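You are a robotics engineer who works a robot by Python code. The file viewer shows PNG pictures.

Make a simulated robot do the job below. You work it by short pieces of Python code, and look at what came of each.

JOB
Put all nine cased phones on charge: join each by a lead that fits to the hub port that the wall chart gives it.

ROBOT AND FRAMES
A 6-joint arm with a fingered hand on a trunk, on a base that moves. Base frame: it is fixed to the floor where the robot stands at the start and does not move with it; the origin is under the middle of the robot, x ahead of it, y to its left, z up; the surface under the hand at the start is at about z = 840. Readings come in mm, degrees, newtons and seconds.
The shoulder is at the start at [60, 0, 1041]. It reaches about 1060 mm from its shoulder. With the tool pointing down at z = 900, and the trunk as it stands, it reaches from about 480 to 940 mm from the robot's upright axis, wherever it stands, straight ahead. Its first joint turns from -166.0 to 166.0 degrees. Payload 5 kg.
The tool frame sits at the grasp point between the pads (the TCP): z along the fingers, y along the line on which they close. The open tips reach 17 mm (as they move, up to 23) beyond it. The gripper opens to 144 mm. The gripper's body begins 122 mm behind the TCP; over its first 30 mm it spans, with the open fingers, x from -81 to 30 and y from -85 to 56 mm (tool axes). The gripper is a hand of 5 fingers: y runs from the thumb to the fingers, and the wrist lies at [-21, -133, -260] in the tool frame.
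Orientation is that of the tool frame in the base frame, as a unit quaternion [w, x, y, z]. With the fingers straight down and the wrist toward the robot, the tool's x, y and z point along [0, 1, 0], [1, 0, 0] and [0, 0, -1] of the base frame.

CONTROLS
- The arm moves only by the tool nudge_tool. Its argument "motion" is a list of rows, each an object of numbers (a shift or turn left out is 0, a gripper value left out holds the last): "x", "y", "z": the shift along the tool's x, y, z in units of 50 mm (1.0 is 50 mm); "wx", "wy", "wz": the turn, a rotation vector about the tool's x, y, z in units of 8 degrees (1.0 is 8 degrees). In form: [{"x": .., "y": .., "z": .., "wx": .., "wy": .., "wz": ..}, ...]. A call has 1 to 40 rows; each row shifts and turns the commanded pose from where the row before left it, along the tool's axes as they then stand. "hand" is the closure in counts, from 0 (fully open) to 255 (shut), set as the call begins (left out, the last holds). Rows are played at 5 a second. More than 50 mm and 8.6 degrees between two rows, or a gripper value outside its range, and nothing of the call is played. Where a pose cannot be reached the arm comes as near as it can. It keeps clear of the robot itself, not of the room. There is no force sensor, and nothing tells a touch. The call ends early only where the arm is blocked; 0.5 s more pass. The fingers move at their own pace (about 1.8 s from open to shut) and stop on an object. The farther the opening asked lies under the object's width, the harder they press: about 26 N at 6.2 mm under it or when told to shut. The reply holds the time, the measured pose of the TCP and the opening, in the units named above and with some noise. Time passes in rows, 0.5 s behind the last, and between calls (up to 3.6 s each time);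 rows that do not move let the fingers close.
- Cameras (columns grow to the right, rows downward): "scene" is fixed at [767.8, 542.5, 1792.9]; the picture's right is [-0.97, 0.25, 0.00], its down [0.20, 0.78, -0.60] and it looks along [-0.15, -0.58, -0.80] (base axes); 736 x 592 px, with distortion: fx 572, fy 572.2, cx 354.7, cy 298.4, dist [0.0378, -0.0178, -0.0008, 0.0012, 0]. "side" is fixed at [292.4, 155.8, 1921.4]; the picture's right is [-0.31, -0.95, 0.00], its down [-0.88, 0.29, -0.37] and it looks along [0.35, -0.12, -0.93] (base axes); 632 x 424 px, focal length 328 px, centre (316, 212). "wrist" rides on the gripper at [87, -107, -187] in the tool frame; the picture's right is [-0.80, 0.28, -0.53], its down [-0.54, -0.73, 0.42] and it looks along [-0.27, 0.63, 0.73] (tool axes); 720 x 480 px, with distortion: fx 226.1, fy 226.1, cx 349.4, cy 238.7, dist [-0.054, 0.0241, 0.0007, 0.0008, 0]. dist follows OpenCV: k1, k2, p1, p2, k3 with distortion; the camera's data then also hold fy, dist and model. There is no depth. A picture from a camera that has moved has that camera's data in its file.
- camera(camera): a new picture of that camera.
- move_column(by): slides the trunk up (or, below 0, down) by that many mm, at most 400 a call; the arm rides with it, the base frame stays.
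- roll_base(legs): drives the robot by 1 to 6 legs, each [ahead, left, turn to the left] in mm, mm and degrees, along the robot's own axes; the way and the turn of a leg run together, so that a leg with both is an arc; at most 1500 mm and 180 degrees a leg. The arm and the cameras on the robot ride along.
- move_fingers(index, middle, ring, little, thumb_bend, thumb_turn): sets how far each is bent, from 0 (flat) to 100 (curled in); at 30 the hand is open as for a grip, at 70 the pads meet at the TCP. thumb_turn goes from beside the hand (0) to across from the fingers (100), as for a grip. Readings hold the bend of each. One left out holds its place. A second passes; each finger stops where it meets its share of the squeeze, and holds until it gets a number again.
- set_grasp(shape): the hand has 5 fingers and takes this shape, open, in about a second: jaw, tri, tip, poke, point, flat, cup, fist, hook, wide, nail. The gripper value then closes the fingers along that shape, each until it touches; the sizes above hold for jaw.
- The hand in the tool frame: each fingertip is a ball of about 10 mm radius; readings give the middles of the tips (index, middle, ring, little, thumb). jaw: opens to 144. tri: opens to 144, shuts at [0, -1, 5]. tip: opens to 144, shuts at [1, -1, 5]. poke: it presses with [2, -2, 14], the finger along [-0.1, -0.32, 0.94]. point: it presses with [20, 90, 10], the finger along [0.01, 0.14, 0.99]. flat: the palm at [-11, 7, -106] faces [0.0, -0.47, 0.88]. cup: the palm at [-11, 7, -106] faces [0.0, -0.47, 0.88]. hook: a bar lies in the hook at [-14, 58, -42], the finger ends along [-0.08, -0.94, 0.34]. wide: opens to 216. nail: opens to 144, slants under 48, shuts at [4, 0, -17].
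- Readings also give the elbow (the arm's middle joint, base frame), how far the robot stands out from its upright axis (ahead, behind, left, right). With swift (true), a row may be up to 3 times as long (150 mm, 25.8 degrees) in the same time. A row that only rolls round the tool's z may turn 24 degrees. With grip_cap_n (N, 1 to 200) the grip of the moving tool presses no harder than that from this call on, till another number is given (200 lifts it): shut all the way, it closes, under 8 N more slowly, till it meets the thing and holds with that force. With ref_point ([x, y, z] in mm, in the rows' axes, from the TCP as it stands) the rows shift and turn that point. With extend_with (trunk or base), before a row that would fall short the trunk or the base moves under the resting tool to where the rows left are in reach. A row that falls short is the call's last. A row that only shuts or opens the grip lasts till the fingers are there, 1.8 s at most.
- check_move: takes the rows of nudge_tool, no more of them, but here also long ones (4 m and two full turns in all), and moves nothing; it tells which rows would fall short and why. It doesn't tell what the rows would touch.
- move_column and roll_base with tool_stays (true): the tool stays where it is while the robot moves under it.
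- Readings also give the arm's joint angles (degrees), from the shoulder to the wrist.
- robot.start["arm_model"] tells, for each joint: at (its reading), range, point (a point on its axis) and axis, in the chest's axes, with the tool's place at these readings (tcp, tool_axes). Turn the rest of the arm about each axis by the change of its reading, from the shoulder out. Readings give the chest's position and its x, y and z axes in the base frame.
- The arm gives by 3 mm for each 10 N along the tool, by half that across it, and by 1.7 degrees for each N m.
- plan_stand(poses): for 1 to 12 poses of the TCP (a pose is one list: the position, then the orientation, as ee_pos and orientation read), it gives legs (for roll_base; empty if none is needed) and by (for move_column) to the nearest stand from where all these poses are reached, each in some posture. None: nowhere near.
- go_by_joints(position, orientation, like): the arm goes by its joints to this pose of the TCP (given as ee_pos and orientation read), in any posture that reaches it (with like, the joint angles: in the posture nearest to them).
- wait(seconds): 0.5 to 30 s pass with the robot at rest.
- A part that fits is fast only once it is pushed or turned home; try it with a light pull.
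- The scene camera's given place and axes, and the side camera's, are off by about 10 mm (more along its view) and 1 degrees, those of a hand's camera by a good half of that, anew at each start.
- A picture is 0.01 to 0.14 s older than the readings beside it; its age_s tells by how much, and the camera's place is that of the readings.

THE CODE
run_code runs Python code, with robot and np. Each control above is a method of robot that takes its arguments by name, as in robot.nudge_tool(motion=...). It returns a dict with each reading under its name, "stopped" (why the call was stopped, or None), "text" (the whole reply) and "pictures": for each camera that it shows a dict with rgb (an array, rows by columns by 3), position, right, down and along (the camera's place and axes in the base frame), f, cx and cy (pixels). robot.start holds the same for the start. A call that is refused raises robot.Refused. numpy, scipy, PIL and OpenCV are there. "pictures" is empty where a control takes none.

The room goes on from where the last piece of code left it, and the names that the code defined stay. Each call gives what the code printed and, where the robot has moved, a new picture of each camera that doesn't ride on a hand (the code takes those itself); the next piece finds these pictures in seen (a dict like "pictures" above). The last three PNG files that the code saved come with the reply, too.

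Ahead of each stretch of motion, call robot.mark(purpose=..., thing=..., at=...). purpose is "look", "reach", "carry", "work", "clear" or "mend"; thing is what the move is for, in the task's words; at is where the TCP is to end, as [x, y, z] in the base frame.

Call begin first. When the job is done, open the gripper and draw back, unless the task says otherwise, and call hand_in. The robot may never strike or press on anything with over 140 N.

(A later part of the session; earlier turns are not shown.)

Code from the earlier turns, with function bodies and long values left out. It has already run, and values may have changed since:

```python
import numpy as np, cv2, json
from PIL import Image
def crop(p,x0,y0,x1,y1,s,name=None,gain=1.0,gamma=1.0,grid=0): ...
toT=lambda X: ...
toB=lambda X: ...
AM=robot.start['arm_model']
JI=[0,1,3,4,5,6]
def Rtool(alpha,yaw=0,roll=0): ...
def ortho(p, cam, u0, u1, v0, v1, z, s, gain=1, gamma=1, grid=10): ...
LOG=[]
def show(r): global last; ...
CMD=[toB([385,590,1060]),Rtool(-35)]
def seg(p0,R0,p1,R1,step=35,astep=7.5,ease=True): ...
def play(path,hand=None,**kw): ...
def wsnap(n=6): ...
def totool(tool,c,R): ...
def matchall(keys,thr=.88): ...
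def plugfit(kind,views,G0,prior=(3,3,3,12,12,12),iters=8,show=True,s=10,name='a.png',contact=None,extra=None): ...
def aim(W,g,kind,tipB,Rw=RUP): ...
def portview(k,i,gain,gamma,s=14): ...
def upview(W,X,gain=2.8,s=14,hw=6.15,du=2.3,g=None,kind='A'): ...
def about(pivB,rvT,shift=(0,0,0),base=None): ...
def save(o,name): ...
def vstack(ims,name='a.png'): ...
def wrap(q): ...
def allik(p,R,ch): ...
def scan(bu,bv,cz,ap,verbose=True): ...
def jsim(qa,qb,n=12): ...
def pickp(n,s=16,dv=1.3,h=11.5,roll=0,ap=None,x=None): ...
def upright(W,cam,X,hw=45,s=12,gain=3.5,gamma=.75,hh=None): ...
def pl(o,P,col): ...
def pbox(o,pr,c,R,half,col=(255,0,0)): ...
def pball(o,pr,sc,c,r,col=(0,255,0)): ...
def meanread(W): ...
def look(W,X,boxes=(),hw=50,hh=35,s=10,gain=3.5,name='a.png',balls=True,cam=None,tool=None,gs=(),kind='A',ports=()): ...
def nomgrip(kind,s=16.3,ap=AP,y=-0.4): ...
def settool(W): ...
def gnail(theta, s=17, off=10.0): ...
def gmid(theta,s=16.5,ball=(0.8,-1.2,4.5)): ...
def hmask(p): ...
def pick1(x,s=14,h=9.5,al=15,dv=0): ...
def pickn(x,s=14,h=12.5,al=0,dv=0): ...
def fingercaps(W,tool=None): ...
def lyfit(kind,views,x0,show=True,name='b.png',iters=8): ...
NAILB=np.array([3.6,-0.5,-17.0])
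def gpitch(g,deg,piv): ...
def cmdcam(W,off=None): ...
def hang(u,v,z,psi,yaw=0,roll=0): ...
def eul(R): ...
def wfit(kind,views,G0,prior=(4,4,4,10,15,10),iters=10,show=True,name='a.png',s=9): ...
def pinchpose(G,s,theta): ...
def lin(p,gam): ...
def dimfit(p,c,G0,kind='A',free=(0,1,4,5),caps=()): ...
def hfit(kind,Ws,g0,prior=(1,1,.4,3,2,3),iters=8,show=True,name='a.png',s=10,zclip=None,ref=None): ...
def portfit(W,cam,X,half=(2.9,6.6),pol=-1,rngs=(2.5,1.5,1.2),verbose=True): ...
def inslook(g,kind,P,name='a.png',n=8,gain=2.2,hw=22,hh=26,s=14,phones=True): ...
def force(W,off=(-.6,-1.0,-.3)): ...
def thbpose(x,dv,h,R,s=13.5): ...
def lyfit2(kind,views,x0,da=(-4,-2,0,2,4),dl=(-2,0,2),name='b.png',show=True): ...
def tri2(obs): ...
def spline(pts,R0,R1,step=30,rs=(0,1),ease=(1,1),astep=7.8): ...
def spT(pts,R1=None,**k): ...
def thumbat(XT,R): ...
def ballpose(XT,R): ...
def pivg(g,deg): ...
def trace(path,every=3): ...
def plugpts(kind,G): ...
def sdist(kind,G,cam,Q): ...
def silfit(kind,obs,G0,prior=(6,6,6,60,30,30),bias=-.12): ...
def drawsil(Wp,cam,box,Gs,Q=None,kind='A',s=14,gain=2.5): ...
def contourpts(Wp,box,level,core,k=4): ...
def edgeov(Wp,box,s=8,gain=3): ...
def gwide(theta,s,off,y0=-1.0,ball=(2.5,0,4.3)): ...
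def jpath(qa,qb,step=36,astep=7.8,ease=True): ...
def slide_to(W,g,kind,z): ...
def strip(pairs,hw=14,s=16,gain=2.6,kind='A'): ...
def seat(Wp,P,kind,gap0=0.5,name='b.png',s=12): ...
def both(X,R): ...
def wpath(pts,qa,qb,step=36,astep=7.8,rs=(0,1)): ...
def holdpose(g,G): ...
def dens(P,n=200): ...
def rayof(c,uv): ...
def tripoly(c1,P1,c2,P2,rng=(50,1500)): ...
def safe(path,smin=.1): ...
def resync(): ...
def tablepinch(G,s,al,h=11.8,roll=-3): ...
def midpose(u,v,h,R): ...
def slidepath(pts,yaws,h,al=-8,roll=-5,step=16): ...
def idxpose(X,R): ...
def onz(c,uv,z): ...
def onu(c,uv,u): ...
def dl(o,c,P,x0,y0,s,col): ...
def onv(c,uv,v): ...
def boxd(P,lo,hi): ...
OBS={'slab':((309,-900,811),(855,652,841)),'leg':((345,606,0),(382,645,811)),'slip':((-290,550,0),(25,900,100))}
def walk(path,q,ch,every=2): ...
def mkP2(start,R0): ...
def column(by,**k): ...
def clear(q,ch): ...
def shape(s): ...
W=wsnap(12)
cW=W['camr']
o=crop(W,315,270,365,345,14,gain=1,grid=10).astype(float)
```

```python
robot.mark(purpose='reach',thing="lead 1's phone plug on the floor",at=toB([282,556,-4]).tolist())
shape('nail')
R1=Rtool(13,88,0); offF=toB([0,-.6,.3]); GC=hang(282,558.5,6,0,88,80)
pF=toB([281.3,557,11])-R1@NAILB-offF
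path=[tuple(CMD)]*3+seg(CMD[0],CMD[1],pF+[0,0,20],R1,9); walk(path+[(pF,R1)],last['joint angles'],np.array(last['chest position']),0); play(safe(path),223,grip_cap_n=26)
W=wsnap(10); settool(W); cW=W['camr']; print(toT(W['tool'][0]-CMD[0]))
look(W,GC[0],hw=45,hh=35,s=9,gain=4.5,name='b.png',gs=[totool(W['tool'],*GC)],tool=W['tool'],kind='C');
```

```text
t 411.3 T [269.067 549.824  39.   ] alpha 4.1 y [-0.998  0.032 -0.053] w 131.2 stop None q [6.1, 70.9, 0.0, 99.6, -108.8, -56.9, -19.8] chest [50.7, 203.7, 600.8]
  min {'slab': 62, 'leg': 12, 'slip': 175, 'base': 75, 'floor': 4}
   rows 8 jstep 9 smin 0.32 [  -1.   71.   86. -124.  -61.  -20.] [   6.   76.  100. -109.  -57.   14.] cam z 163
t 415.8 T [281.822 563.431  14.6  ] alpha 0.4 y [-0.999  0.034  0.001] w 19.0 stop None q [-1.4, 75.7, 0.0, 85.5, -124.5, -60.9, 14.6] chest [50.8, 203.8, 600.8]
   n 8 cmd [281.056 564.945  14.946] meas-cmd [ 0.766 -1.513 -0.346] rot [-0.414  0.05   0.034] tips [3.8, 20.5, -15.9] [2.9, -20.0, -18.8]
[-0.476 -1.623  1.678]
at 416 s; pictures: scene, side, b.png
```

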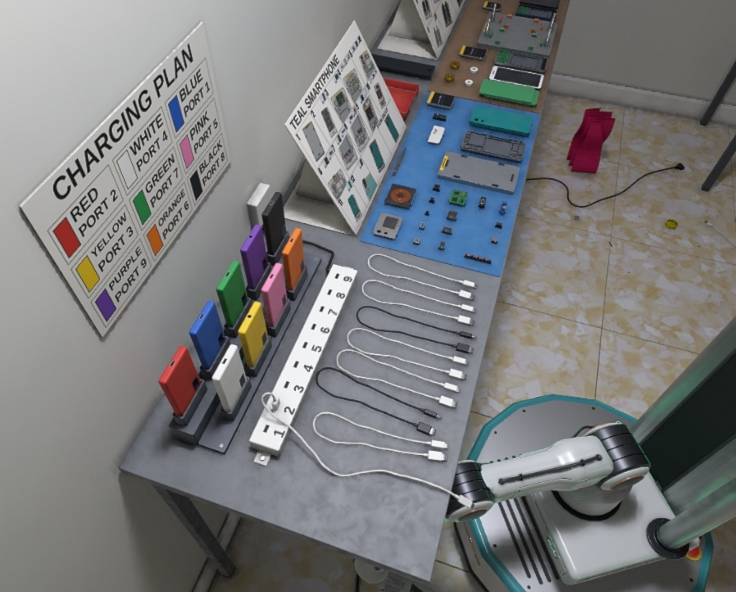

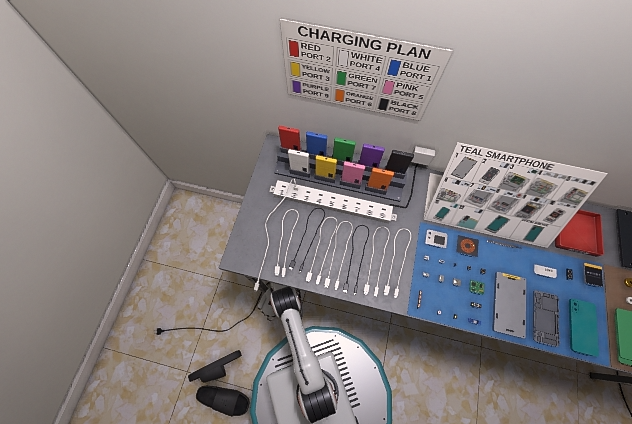

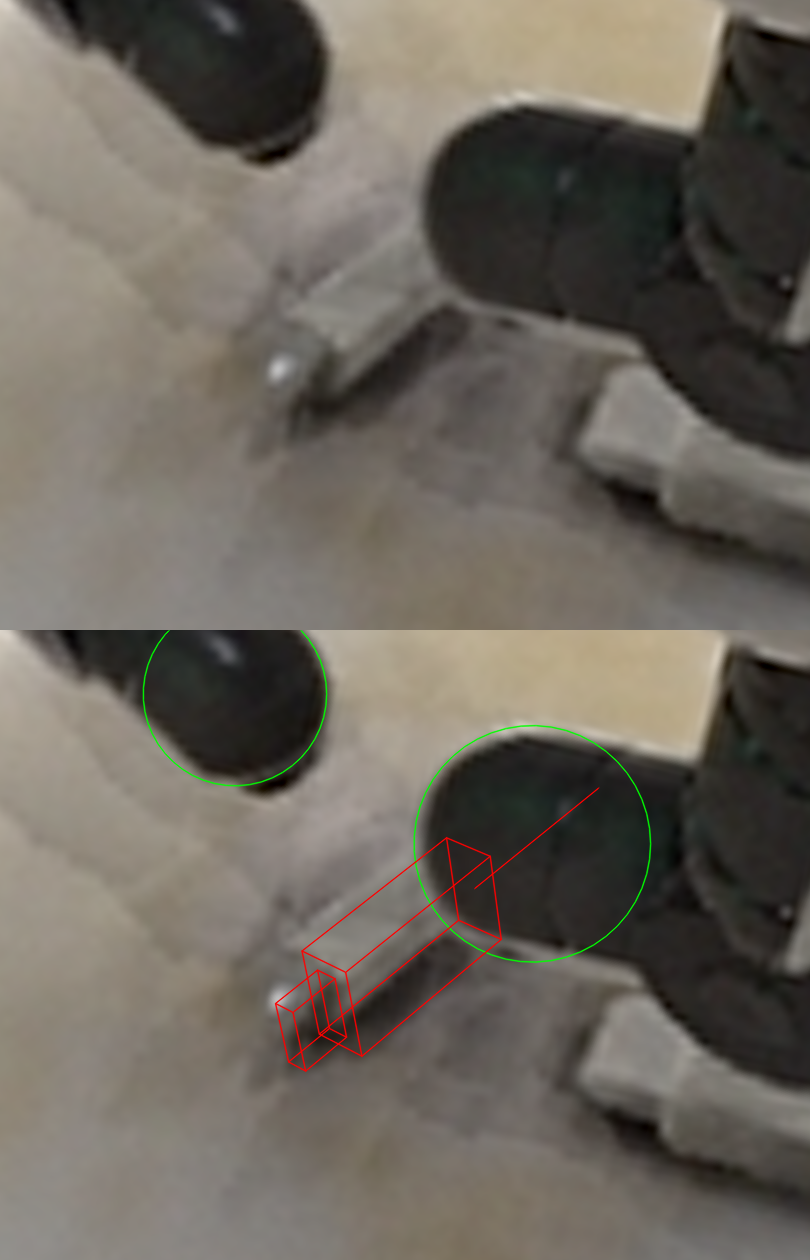

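```python
GC=wfit('C',[(W,cW)],hang(280.3,559,6.5,0,88,58),prior=(3,3,.4,4,6,15),iters=14,s=12)
GA=wfit('A',[(W,cW)],hang(328,566,4.5,3,18,0),prior=(3,3,.7,5,6,8),iters=14,s=12,name='b.png')
```

```text
wfit C c [279.696 559.337   7.471] psi,yaw,roll [ 9.325 93.261 61.633] cost 1.16 sd [0.459 0.25  0.254 2.013 2.402 1.581]
wfit A c [326.373 567.919   3.761] psi,yaw,roll [-2.61  19.612 -4.951] cost 1.68 sd [0.044 0.087 0.108 0.451 0.396 0.364]
at 416 s; pictures: a.png, b.png
```

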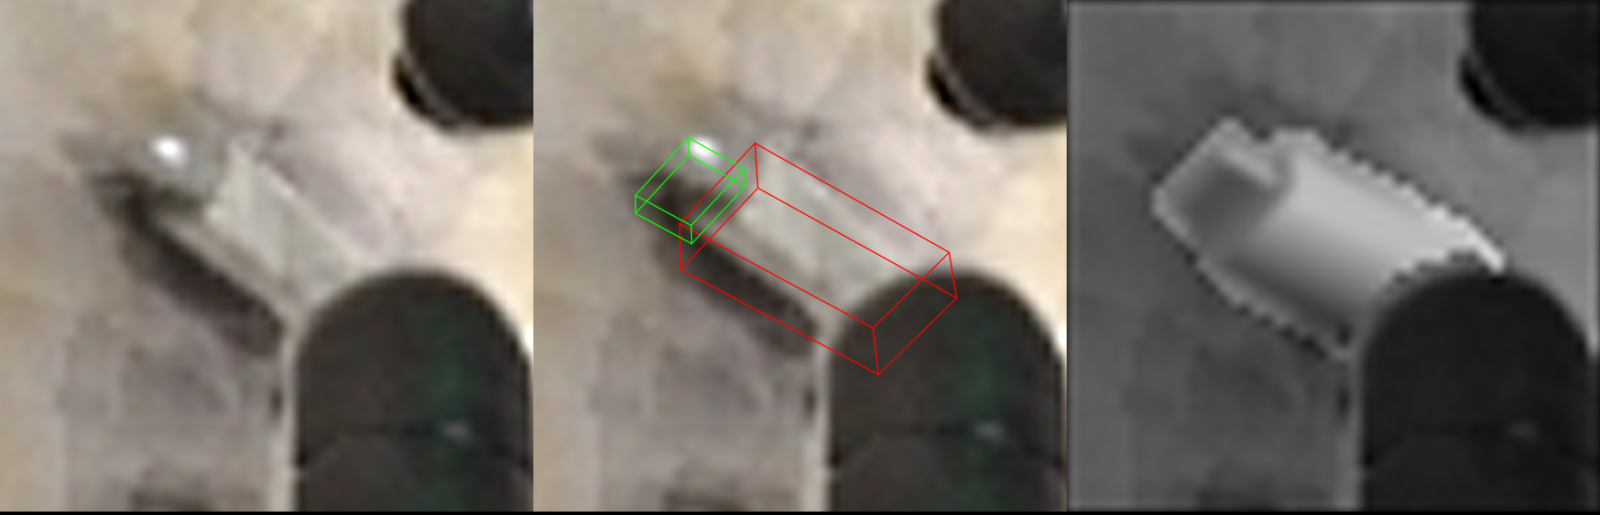

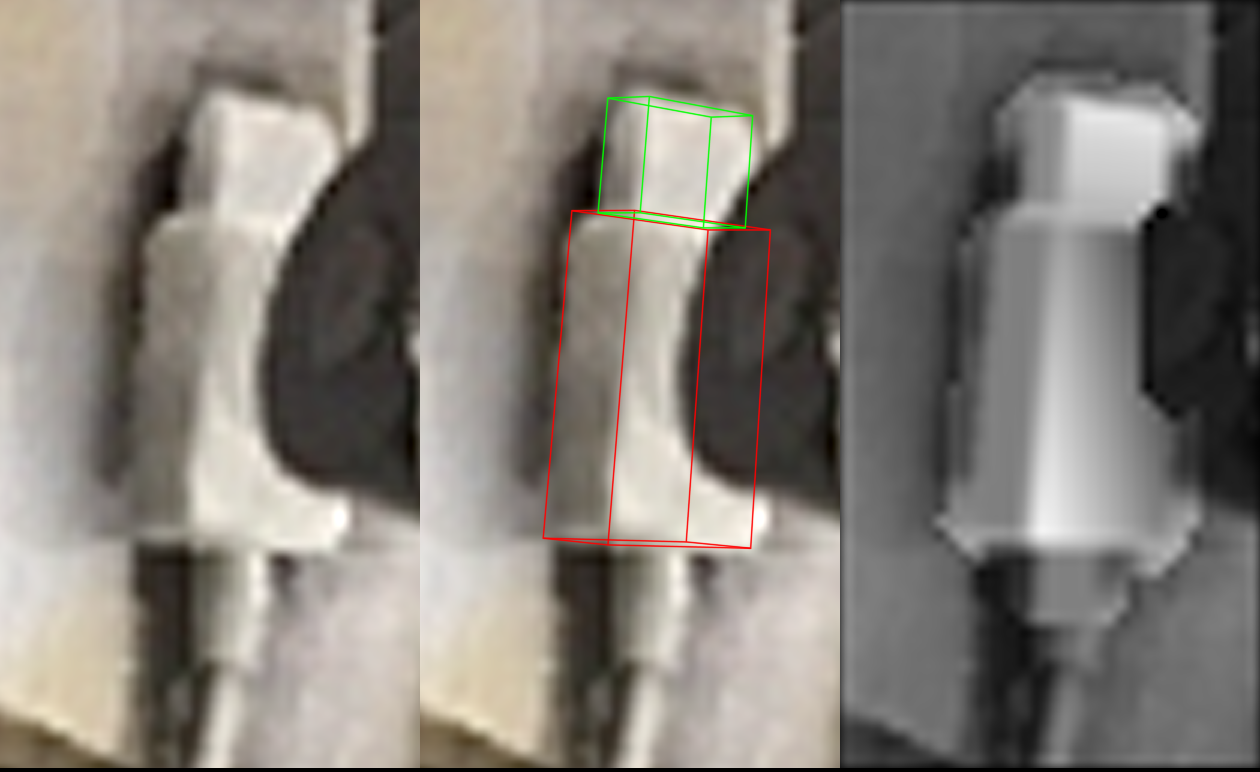

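```python
import inspect
Wf=wsnap()
Image.fromarray(cv2.resize(np.clip(Wf['rgb'],0,255).astype(np.uint8),None,fx=2,fy=2,interpolation=cv2.INTER_CUBIC)).save('a.png')
print(last.keys()); print(toT(last['ee_pos']),last['fingertips'],last['gripper_width'])
print(GA,GC)
```

```text
dict_keys(['stopped', 'text', 't', 'ee_pos', 'orientation', 'gripper_width', 'shape', 'bend', 'fingertips', 'joint angles', 'elbow', "joints allow a turn about the tool's z of", 'trunk travel left (down, up)', 'robot x, y, heading', 'stands out', 'chest position', 'chest axes', 'pictures'])
[281.822 563.431  14.6  ] [[3.8, 20.5, -15.9], [-12.6, -4.8, -66.2], [-34.8, -10.3, -78.4], [-51.2, -12.5, -87.5], [2.9, -20.0, -18.8]] 19.0
(array([582.447, 299.677,   3.761]), array([[ 0.972,  0.225,  0.064],
       [-0.229,  0.971,  0.074],
       [-0.046, -0.086,  0.995]])) (array([538.591, 317.816,   7.471]), array([[ 0.488, -0.483,  0.727],
       [ 0.858,  0.111, -0.502],
       [ 0.162,  0.868,  0.469]]))
at 416 s; pictures: a.png
```

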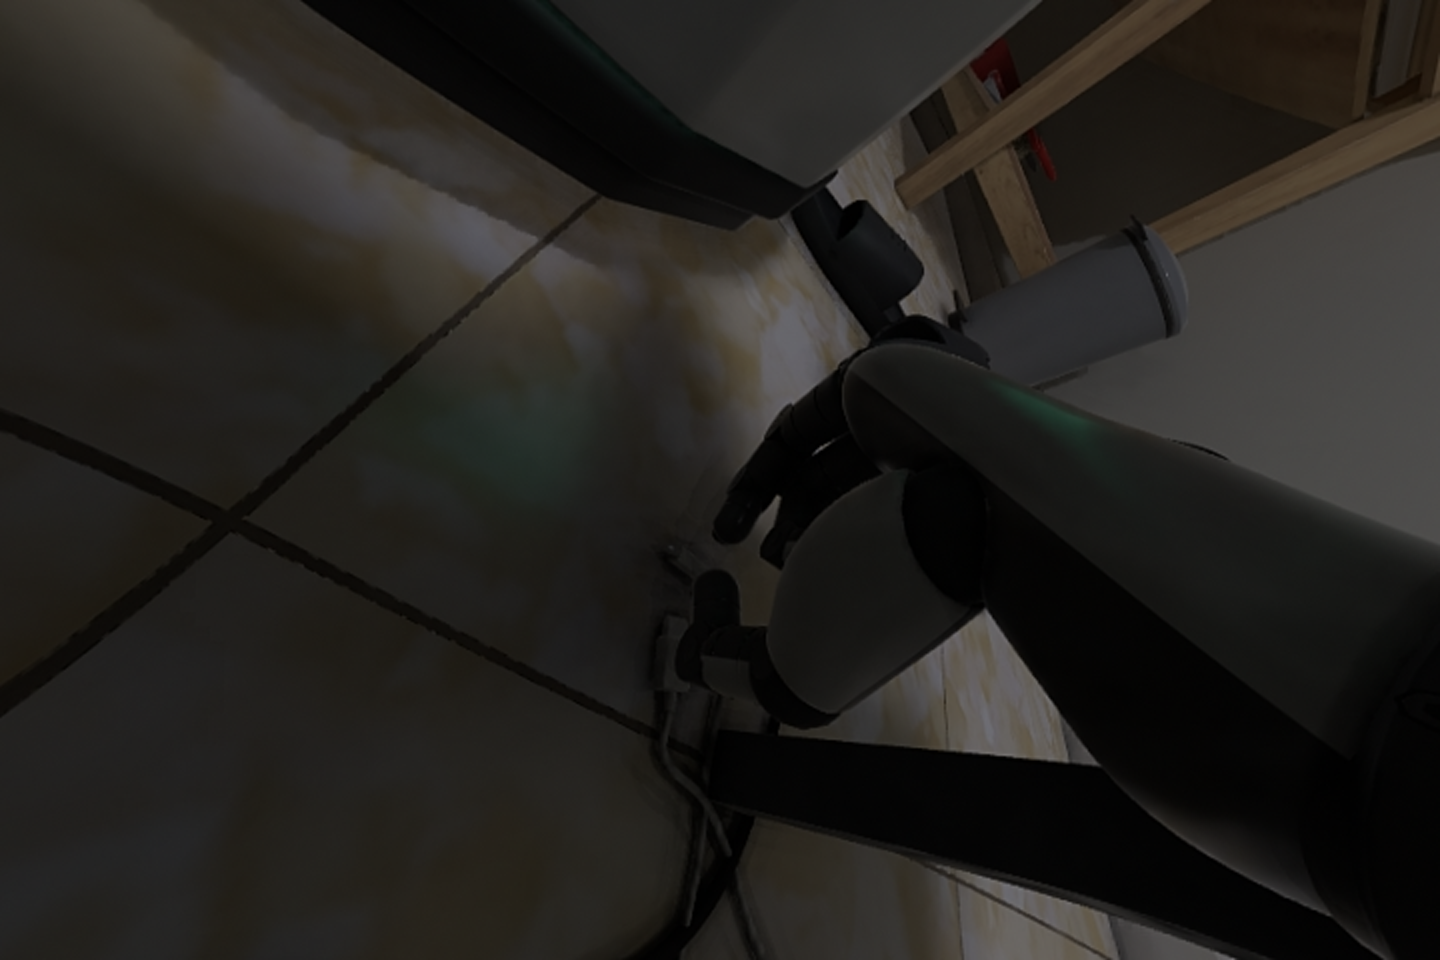

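```python
Wf=wsnap(12); tl=settool(Wf); print(toT(tl[0]),toT(CMD[0]))
gA=totool(tl,*GA); gC=totool(tl,*GC)
im1=look(Wf,toB([295,560,8]),hw=60,hh=40,s=10,gain=5,name=None,gs=[gC],kind='C',tool=tl)
save(im1,'a.png')
save(ortho(Wf,Wf['camr'],240,400,500,660,5,6,gain=5,gamma=.8),'b.png')
```

```text
[280.58  563.321  16.623] [281.056 564.945  14.946]
at 416 s; pictures: a.png, b.png
```

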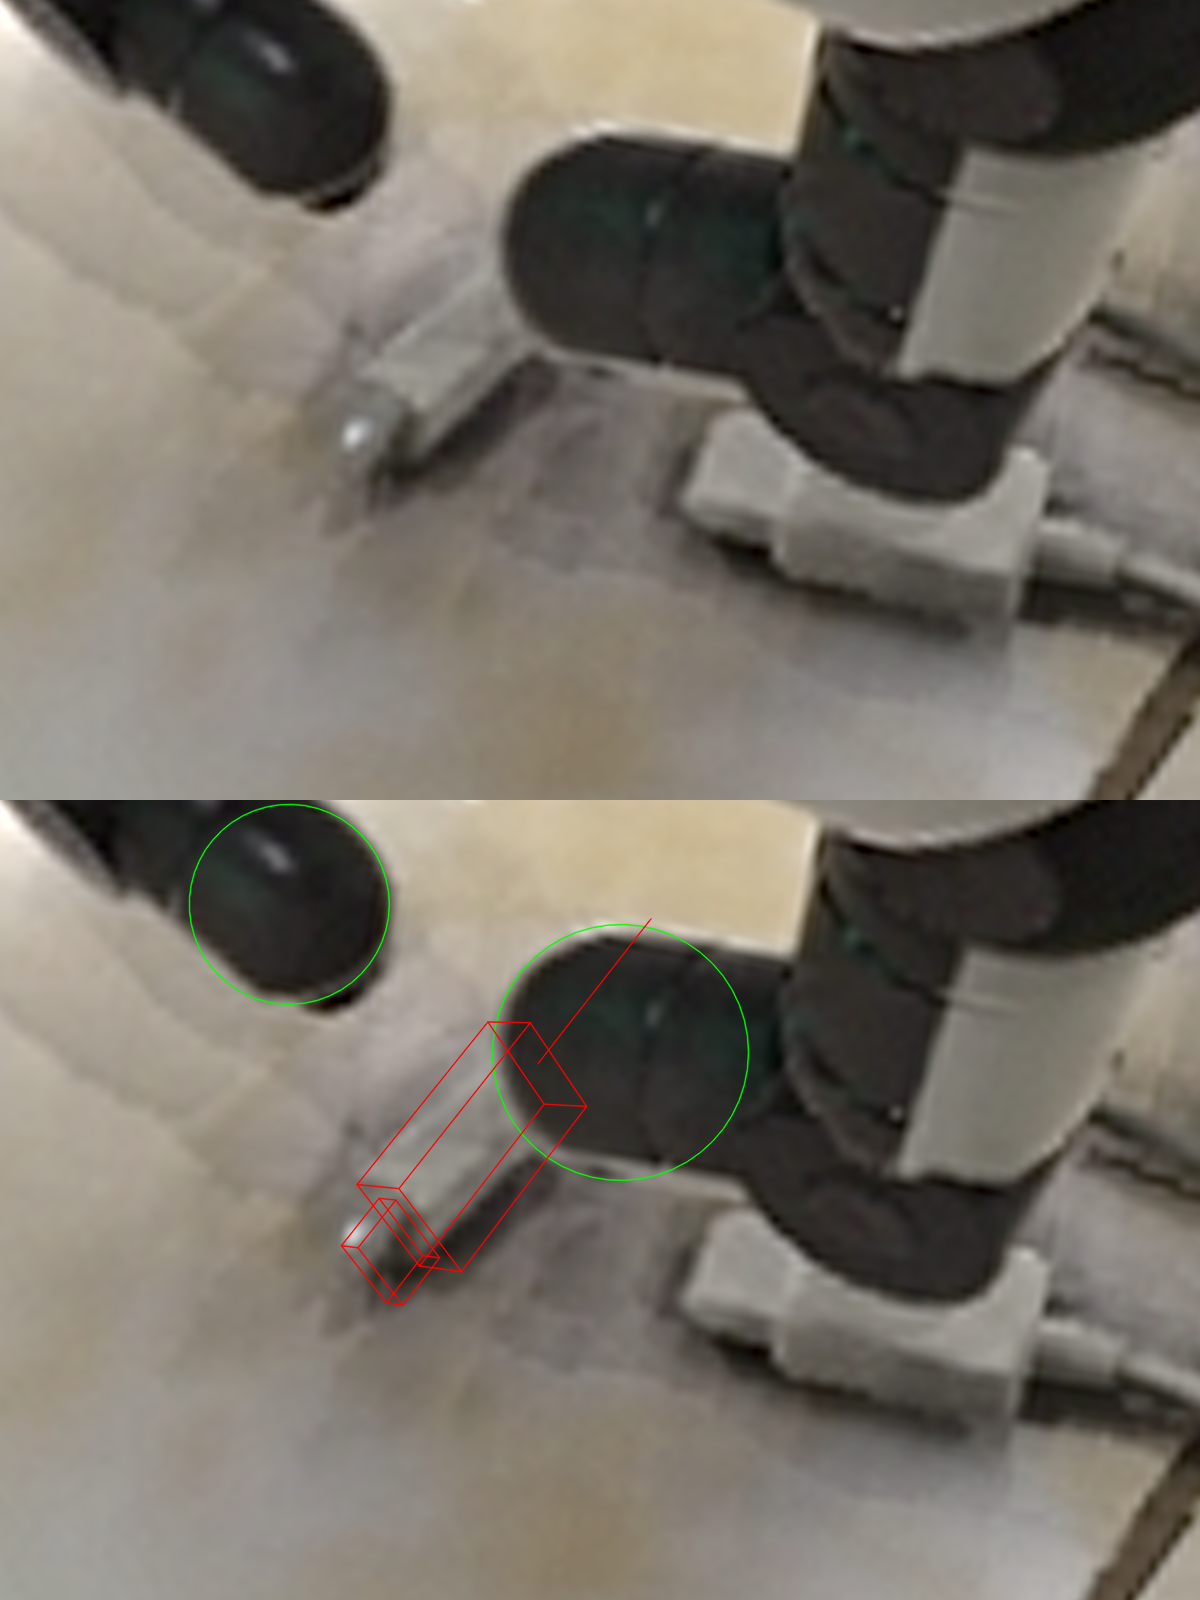

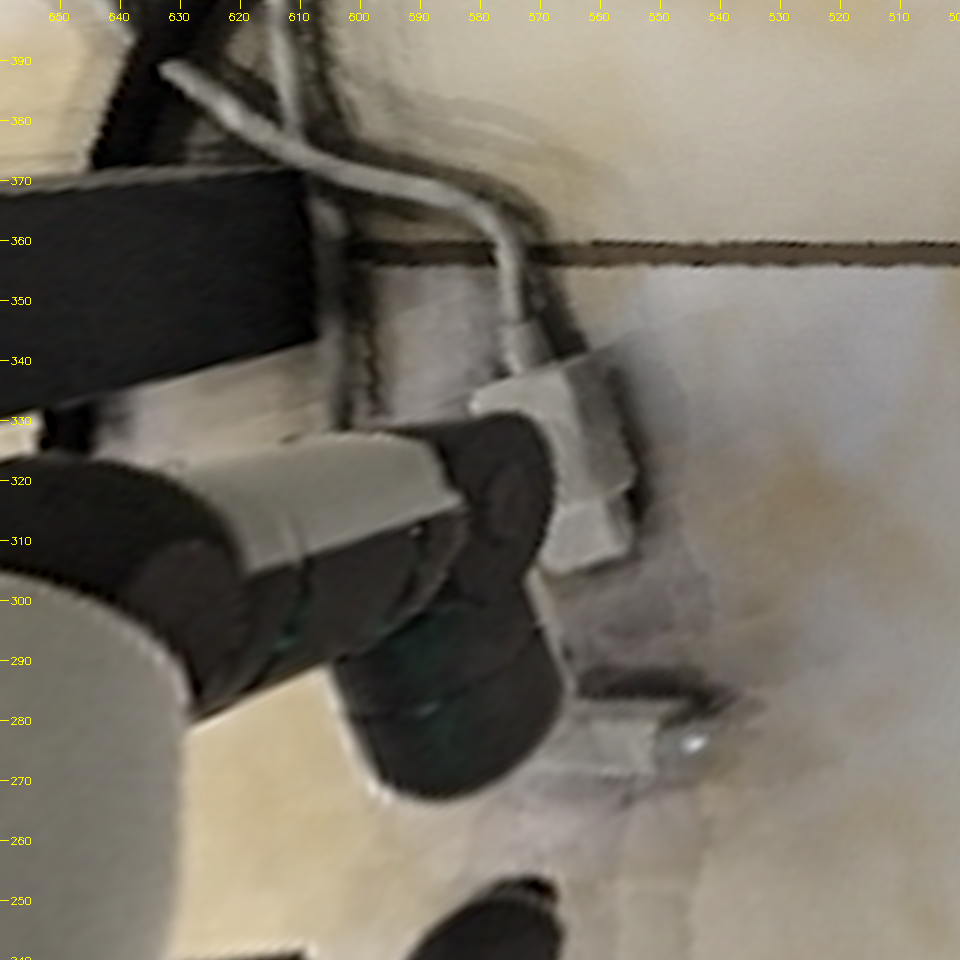

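```python
ch=np.array(last['chest position']); q=np.array(last['joint angles'],float)
def floorpose(u,v,h,al,yaw):
    R=Rtool(al,yaw); return toB([u,v,h])-R@NAILB-toB([-.5,-1.6,0]),R
for al,yaw in [(5,72),(8,75),(10,78)]:
    p,R=floorpose(279.5,554,11,al,yaw); print(al,yaw,toT(p))
    walk(seg(CMD[0],CMD[1],p,R,8),q,ch,every=0)
```

```text
5 72 [281.091 560.574  -5.622]
  min {'slab': 97, 'leg': 2, 'slip': 185, 'base': 121, 'floor': 4}
8 75 [281.052 561.458  -5.334]
  min {'slab': 97, 'leg': 7, 'slip': 185, 'base': 120, 'floor': 4}
10 78 [280.862 562.059  -5.117]
  min {'slab': 97, 'leg': 11, 'slip': 185, 'base': 119, 'floor': 4}
at 416 s; pictures: none, as the robot has not moved
```

```python
p,R=floorpose(279.5,554,11.3,8,75)
robot.mark(purpose='mend',thing='lead 1 (fallen to the floor), its phone plug',at=list(p))
p1=p+[0,0,11]
path=seg(CMD[0],CMD[1],p1,R,8)+seg(p1,R,p,R,5)
r=play(safe(path),hand=221,grip_cap_n=8)
Wg=wsnap(8); tl=settool(Wg); print(toT(tl[0]-CMD[0]))
look(Wg,toB([290,556,8]),hw=50,hh=35,s=10,gain=5,gs=[totool(tl,*GC)],kind='C',tool=tl);
```

```text
rows 6 jstep 3 smin 0.30 [  -1.   76.   86. -123.  -60.   16.] [  -1.   78.   87. -120.  -56.   21.] cam z 168
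t 417.2 T [280.488 561.259  -4.4  ] alpha 1.9 y [-0.966  0.259  0.003] w 19.1 stop None q [-0.8, 77.8, 0.0, 85.4, -120.1, -56.6, 21.4] chest [50.8, 203.8, 600.8]
   n 6 cmd [281.052 561.458  -5.034] meas-cmd [-0.564 -0.199  0.634] rot [-0.037  0.163 -0.035] tips [3.8, 20.5, -15.9] [2.8, -21.3, -17.4]
[ 0.677 -1.429  1.93 ]
at 417 s; pictures: scene, side, a.png
```

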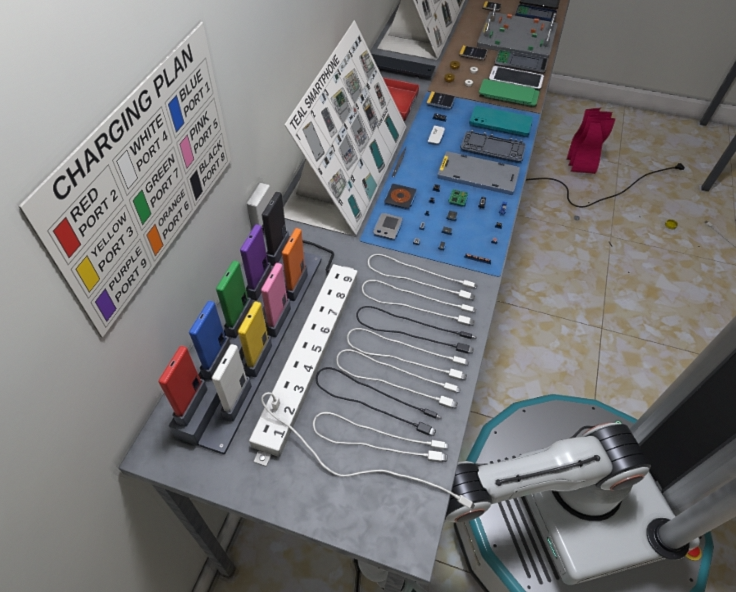

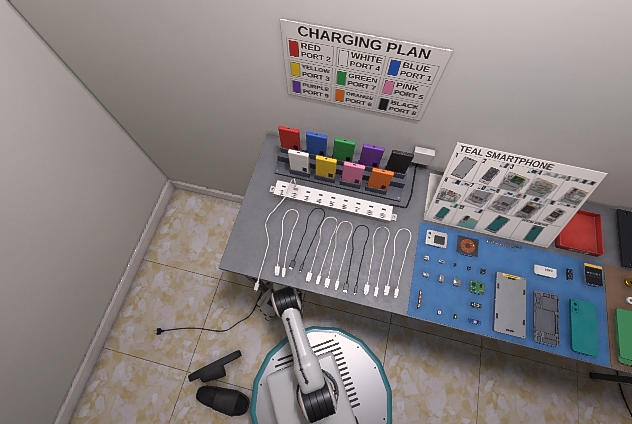

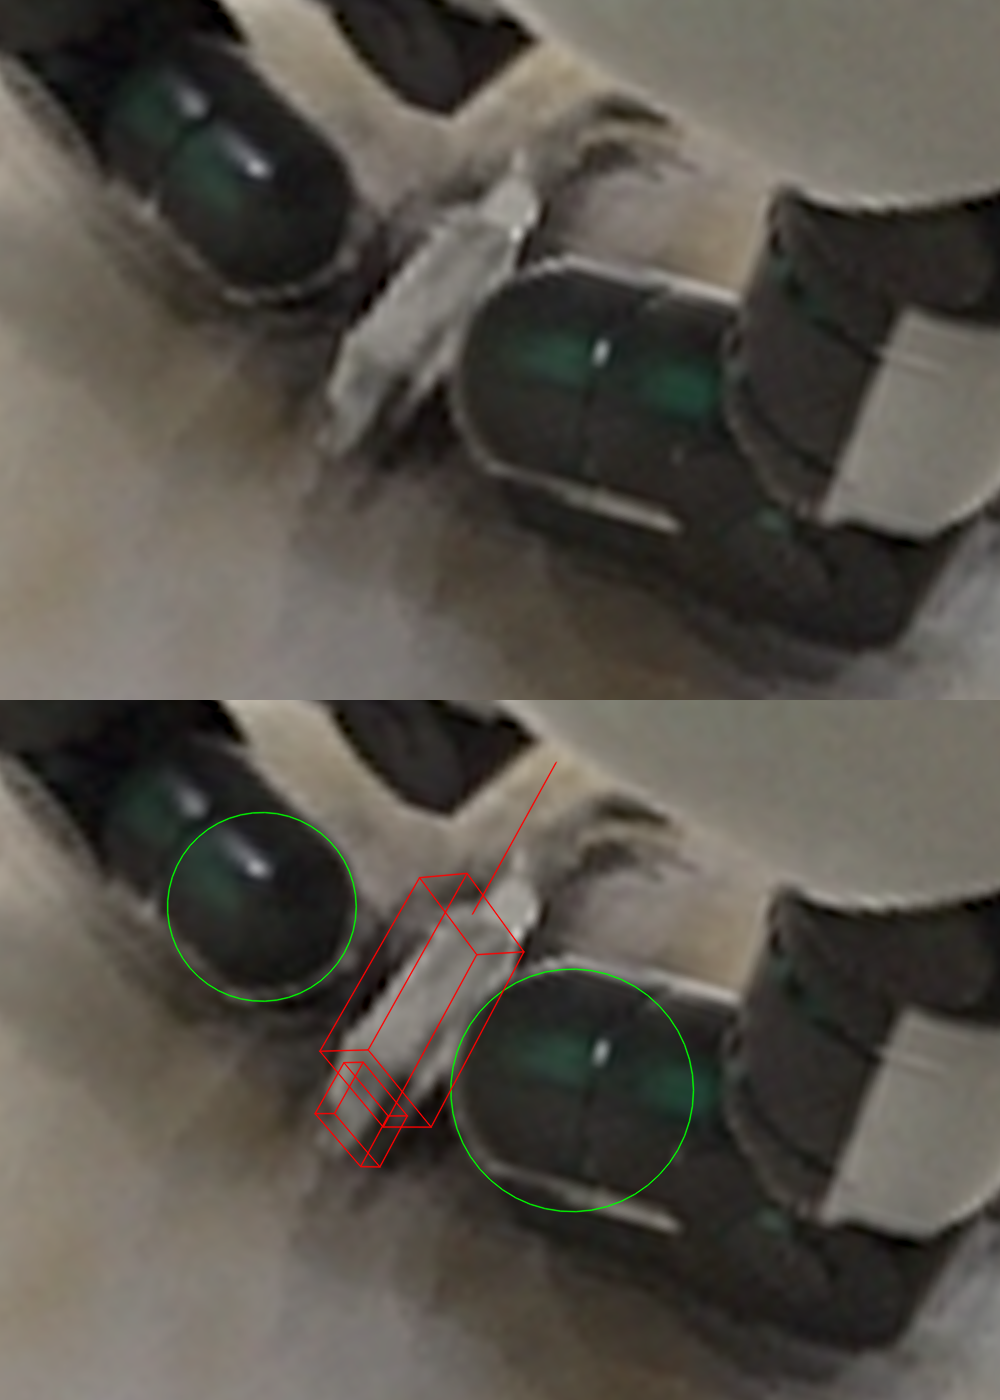

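```python
p=CMD[0]+toB([0,2,-1.0])
r=play([(p,CMD[1])],hand=221)
r=play([(p,CMD[1])]*2,hand=255,grip_cap_n=9)
Wg=wsnap(8); tl=settool(Wg); print(toT(tl[0]-CMD[0]))
look(Wg,toB([290,556,8]),hw=50,hh=35,s=10,gain=5,tool=tl);
```

```text
t 417.9 T [279.768 563.294  -3.6  ] alpha 1.9 y [-0.966  0.259  0.003] w 19.0 stop None q [-1.1, 77.8, 0.0, 85.2, -120.0, -56.6, 21.6] chest [50.7, 203.8, 600.9]
   n 1 cmd [281.052 563.458  -6.034] meas-cmd [-1.284 -0.164  2.434] rot [-0.037  0.163 -0.035] tips [3.5, 19.4, -15.5] [2.8, -21.3, -17.4]
t 419.7 T [279.55 563.63  -4.  ] alpha 1.9 y [-0.966  0.259  0.003] w 5.5 stop None q [-1.1, 77.9, 0.0, 85.2, -120.0, -56.5, 21.5] chest [50.8, 203.8, 600.8]
   n 2 cmd [281.052 563.458  -6.034] meas-cmd [-1.502  0.171  2.034] rot [-0.037  0.163 -0.035] tips [5.0, 11.3, -17.1] [2.9, -12.6, -18.9]
[-0.108 -0.062  1.309]
at 420 s; pictures: scene, side, a.png
```

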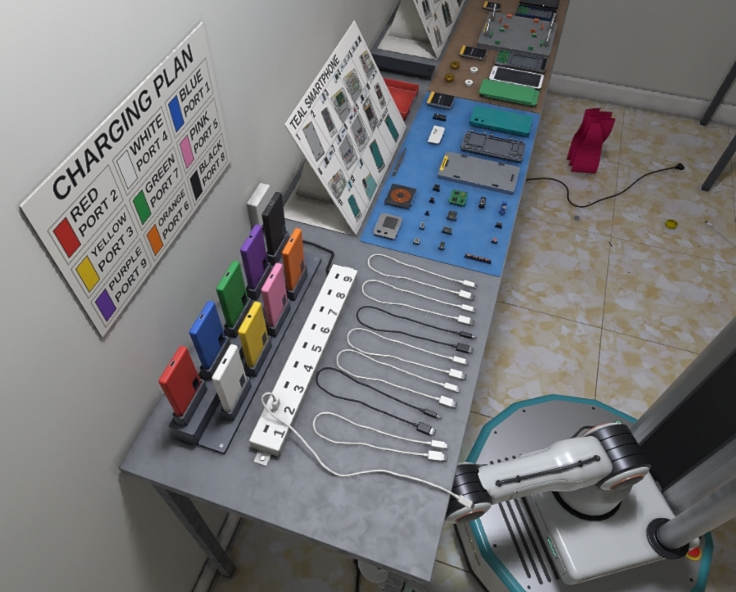

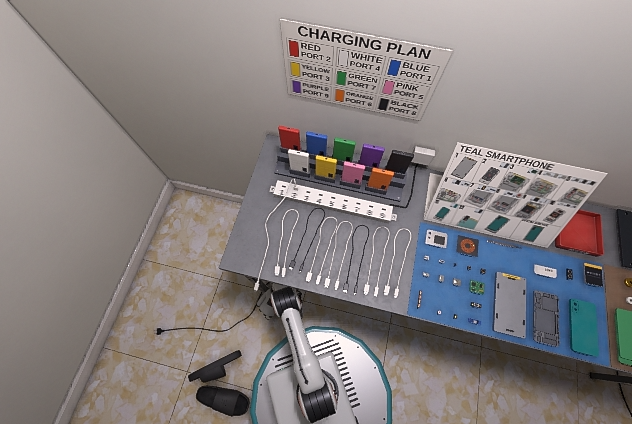

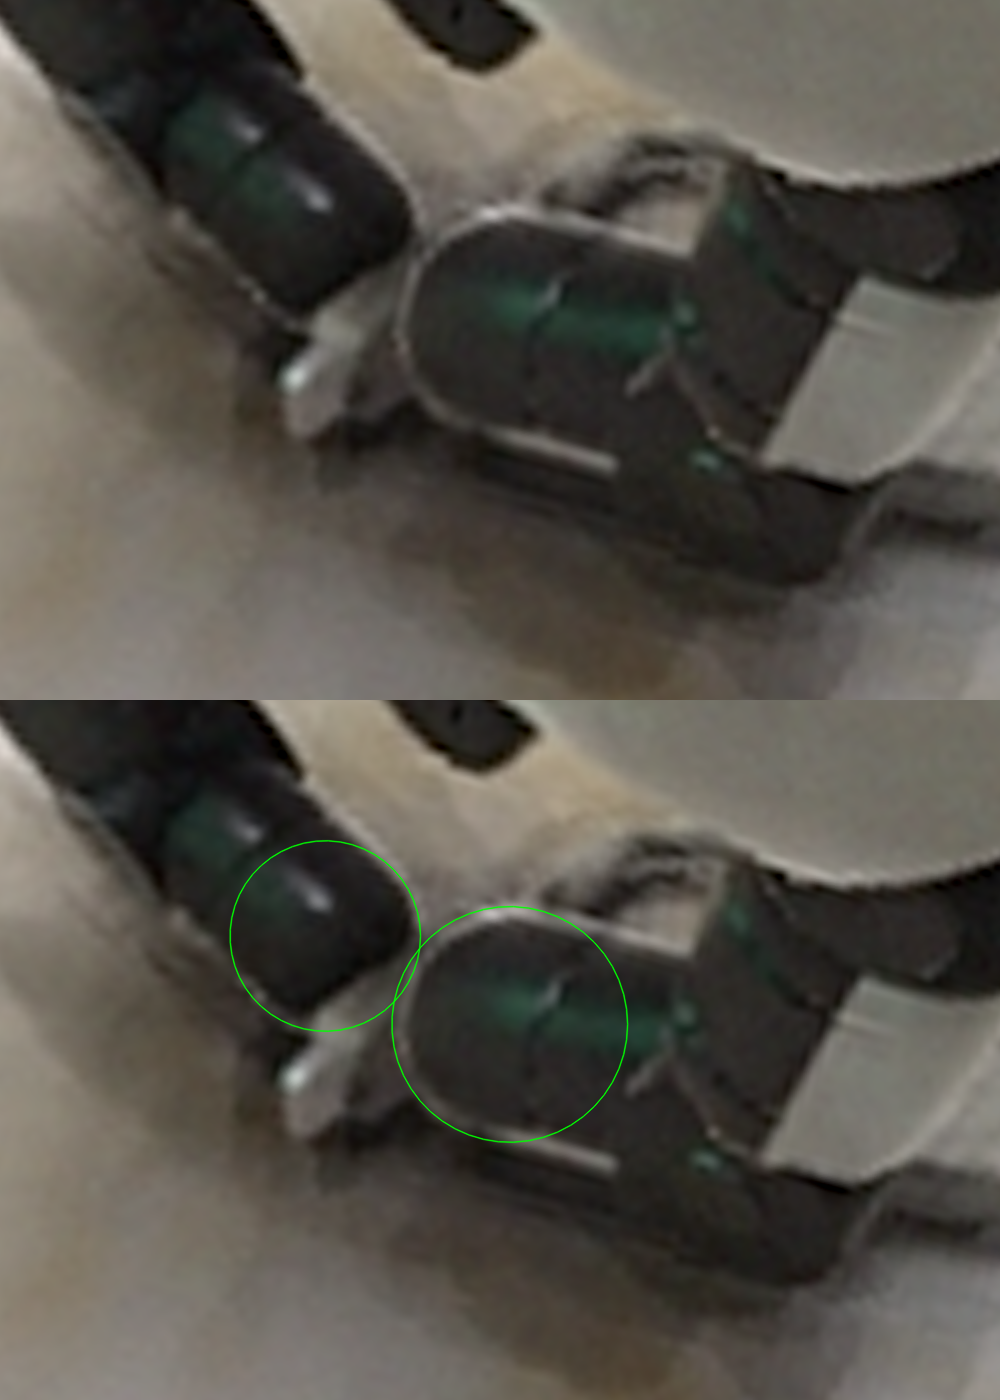

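```python
robot.mark(purpose='mend',thing='lead 1 (lift it from the floor)',at=list(toB([262,566,50])))
p0=CMD[0].copy(); R=CMD[1].copy()
path=[(p0+[0,0,z],R) for z in (3,8,15,23)]+seg(p0+[0,0,23],R,toB([262,566,50]),Rtool(20,80),12,ease=False)
walk(path,last['joint angles'],np.array(last['chest position']),0)
r=play(safe(path),hand=255,grip_cap_n=14)
Wg=wsnap(8); tl=settool(Wg)
a=look(Wg,None,hw=50,hh=35,s=8,gain=5,tool=tl,name=None,balls=False)[:560]
vstack([a,ortho(Wg,Wg['camr'],200,520,480,760,5,3,gain=5,gamma=.8,grid=20)])
```

```text
min {'slab': 51, 'leg': 6, 'slip': 164, 'base': 99, 'floor': 7}
   rows 8 jstep 6 smin 0.31 [  -1.   68.   86. -120.  -57.   -1.] [   1.   78.   99. -110.  -55.   22.] cam z 170
t 421.8 T [261.846 565.042  51.2  ] alpha 3.5 y [-0.985  0.175  0.001] w 3.5 stop None q [1.2, 68.2, 0.0, 99.4, -110.5, -55.4, -0.8] chest [50.7, 203.8, 600.8]
   n 8 cmd [262. 566.  50.] meas-cmd [-0.154 -0.958  1.2  ] rot [-0.228  0.111 -0.061] tips [5.4, 12.0, -15.5] [3.0, -13.3, -17.2]
at 422 s; pictures: scene, side, a.png
```

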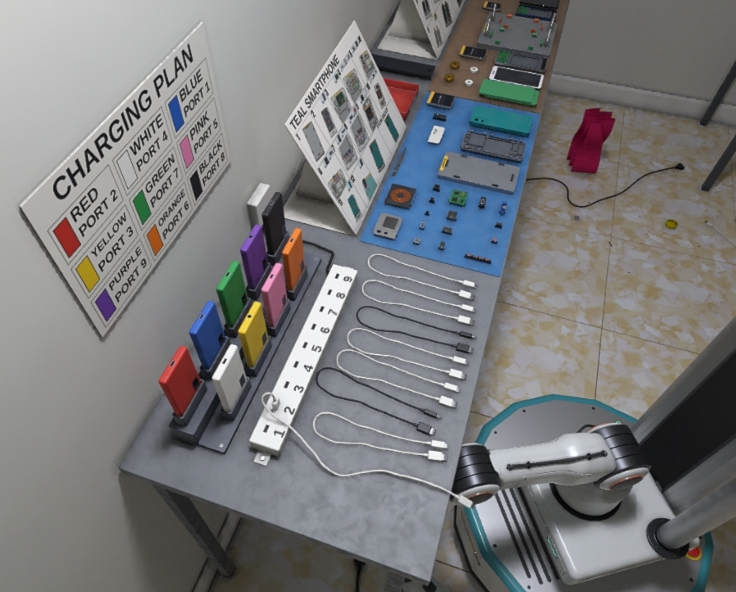

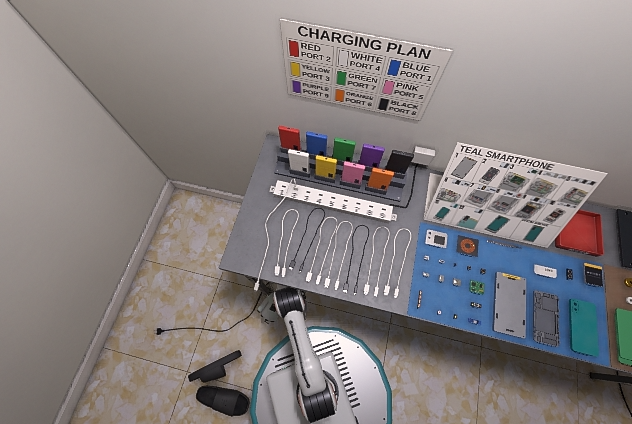

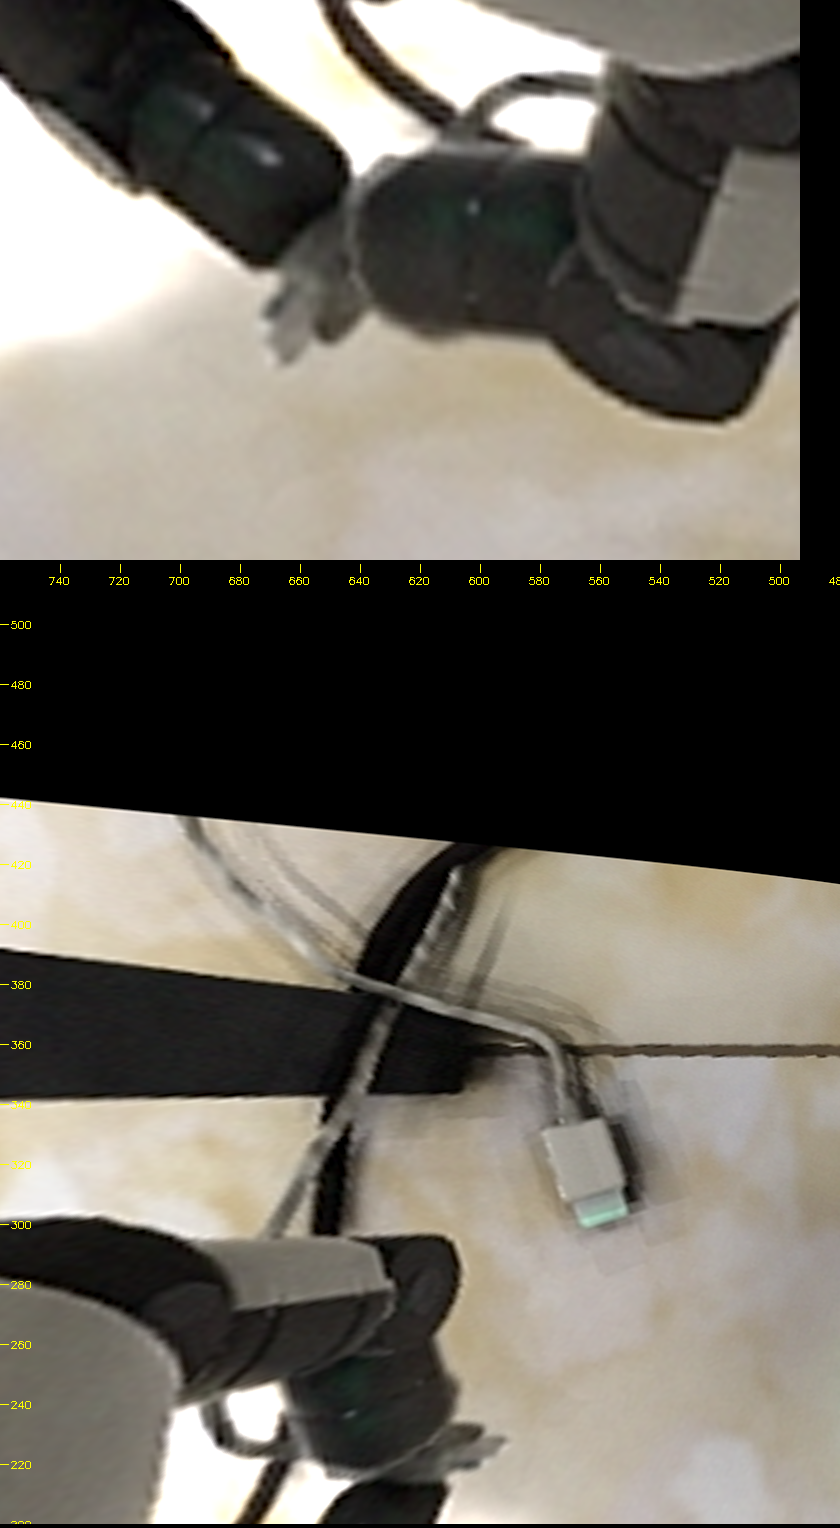

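```python
print(np.array(AM['range'])[JI])
ch=np.array(last['chest position']); q=np.array(last['joint angles'],float)
for pts,Rr in [([(225,575,90),(185,590,170),(165,600,300)],Rtool(30,70)),([(225,590,85),(180,630,150),(160,640,300)],Rtool(30,70)),([(220,622,78),(170,688,112),(142,715,200),(130,690,310)],Rtool(25,60))]:
    print(pts); walk(spT(pts,Rr,step=22),q,ch,3)
```

```text
[[-164.  164.]
 [ -84.  118.]
 [   2.  147.]
 [-164.  164.]
 [-164.  164.]
 [-172.  172.]]
[(225, 575, 90), (185, 590, 170), (165, 600, 300)]
   0 [256. 567.  56.] [   1.   67.  101. -109.  -55.   -2.] e0.00 s0.32 st2 {'slab': 45, 'leg': 47, 'base': 96, 'floor': 63}
   3 [227. 574.  87.] [  -1.   61.  109. -103.  -53.   -7.] e0.00 s0.31 st3 {'slab': 22, 'leg': 53, 'base': 76, 'floor': 94}
   6 [198. 585. 136.] [ -4.  53. 119. -96. -53. -11.] e0.00 s0.30 st3 {'slab': 15, 'leg': 68, 'base': 45}
   9 [179. 593. 195.] [ -5.  42. 128. -91. -53. -12.] e0.00 s0.31 st4 {'slab': 46, 'leg': 87, 'base': 26}
   12 [170. 597. 251.] [ -6.  32. 134. -89. -55.  -8.] e0.00 s0.31 st3 {'slab': 71, 'leg': 100, 'base': 53}
   15 [166. 600. 292.] [ -6.  25. 137. -90. -56.  -4.] e0.00 s0.32 st2 {'slab': 86, 'leg': 108, 'base': 85}
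   16 [165. 600. 300.] [ -6.  23. 138. -90. -57.  -3.] e0.00 s0.32 st2 {'slab': 88, 'leg': 109, 'base': 92}
  min {'slab': 13, 'leg': 47, 'slip': 125, 'base': 26, 'floor': 63}
[(225, 590, 85), (180, 630, 150), (160, 640, 300)]
   0 [256. 570.  56.] [   1.   67.  101. -109.  -55.   -2.] e0.00 s0.32 st1 {'slab': 46, 'leg': 45, 'base': 98, 'floor': 63}
   3 [228. 588.  82.] [  -2.   63.  107. -103.  -53.   -5.] e0.00 s0.31 st2 {'slab': 29, 'leg': 39, 'base': 84, 'floor': 89}
   6 [196. 615. 120.] [ -7.  56. 114. -94. -52.  -9.] e0.00 s0.30 st3 {'slab': 26, 'leg': 44, 'slip': 116, 'base': 62}
   9 [172. 637. 175.] [-11.  47. 122. -88. -53.  -9.] e0.00 s0.30 st3 {'slab': 50, 'leg': 54, 'base': 45}
   12 [164. 641. 234.] [-12.  37. 128. -86. -53.  -7.] e0.00 s0.30 st3 {'slab': 77, 'leg': 70, 'base': 54}
   15 [161. 641. 281.] [-11.  29. 132. -87. -54.  -2.] e0.00 s0.31 st2 {'slab': 90, 'leg': 81, 'base': 84}
   17 [160. 640. 300.] [-11.  25. 134. -88. -55.  -0.] e0.00 s0.31 st1 {'slab': 93, 'leg': 86, 'base': 99}
  min {'slab': 24, 'leg': 39, 'slip': 116, 'base': 43, 'floor': 63}
[(220, 622, 78), (170, 688, 112), (142, 715, 200), (130, 690, 310)]
   0 [257. 572.  54.] [   1.   68.  100. -109.  -55.   -1.] e0.00 s0.32 st1 {'slab': 48, 'leg': 42, 'base': 101, 'floor': 61}
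   3 [236. 600.  68.] [  -3.   65.  103. -104.  -54.   -2.] e0.00 s0.31 st2 {'slab': 41, 'leg': 22, 'base': 97, 'floor': 76}
   6 [206. 640.  85.] [ -9.  63. 106. -96. -52.  -3.] e0.00 s0.29 st3 {'slab': 45, 'leg': 11, 'slip': 112, 'base': 86, 'floor': 92}
   9 [173. 684. 108.] [-16.  59. 109. -86. -50.  -3.] e0.00 s0.28 st3 {'slab': 60, 'leg': 13, 'slip': 90, 'base': 79, 'floor': 115}
   12 [150. 711. 160.] [-21.  51. 115. -81. -48.  -1.] e0.00 s0.27 st3 {'slab': 81, 'leg': 38, 'slip': 105, 'base': 71}
   15 [139. 714. 219.] [-23.  41. 122. -79. -47.   2.] e0.00 s0.26 st3 {'slab': 108, 'leg': 59, 'base': 73}
   18 [134. 703. 268.] [-23.  31. 128. -79. -46.   6.] e0.00 s0.26 st3 {'leg': 76, 'base': 93}
   21 [131. 692. 303.] [-22.  25. 131. -82. -45.  10.] e0.00 s0.26 st2 {'leg': 88, 'base': 116}
   22 [130. 690. 310.] [-22.  23. 132. -82. -45.  11.] e0.00 s0.26 st1 {'leg': 90}
  min {'slab': 41, 'leg': 7, 'slip': 90, 'base': 69, 'floor': 61}
at 422 s; pictures: none, as the robot has not moved
```

```python
OBS['C2']=((262,500,815),(309,524,842))
path=spT([(228,595,80),(182,635,150),(165,642,230)],Rtool(28,72),step=16)
walk(path,q,ch,0)
robot.mark(purpose='mend',thing='lead 1 (draw it out from behind the leg)',at=list(path[-1][0]))
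r=play(safe(path),hand=255)
Wg=wsnap(8); tl=settool(Wg)
a=look(Wg,None,hw=50,hh=35,s=8,gain=5,tool=tl,name=None,balls=False)[:560]
save(a,'a.png'); save(crop(Wg,0,0,720,480,2,gain=3.5,gamma=.8),'b.png')
```

```text
min {'slab': 27, 'leg': 33, 'slip': 117, 'C2': 18, 'base': 44, 'floor': 61}
   rows 19 jstep 2 smin 0.30 [ -11.   38.  100. -109.  -55.  -10.] [  1.  68. 128. -86. -53.  -2.] cam z 199
t 425.9 T [164.493 642.85  229.9  ] alpha 9.3 y [-0.951  0.311  0.001] w 3.5 stop None q [-11.6, 37.6, 0.0, 127.6, -86.0, -53.5, -6.5] chest [50.5, 203.9, 600.8]
   n 19 cmd [165. 642. 230.] meas-cmd [-0.507  0.85  -0.1  ] rot [-0.085  0.096 -0.098] tips [5.3, 10.5, -16.6] [3.0, -13.3, -17.2]
at 427 s; pictures: scene, side, a.png, b.png
```

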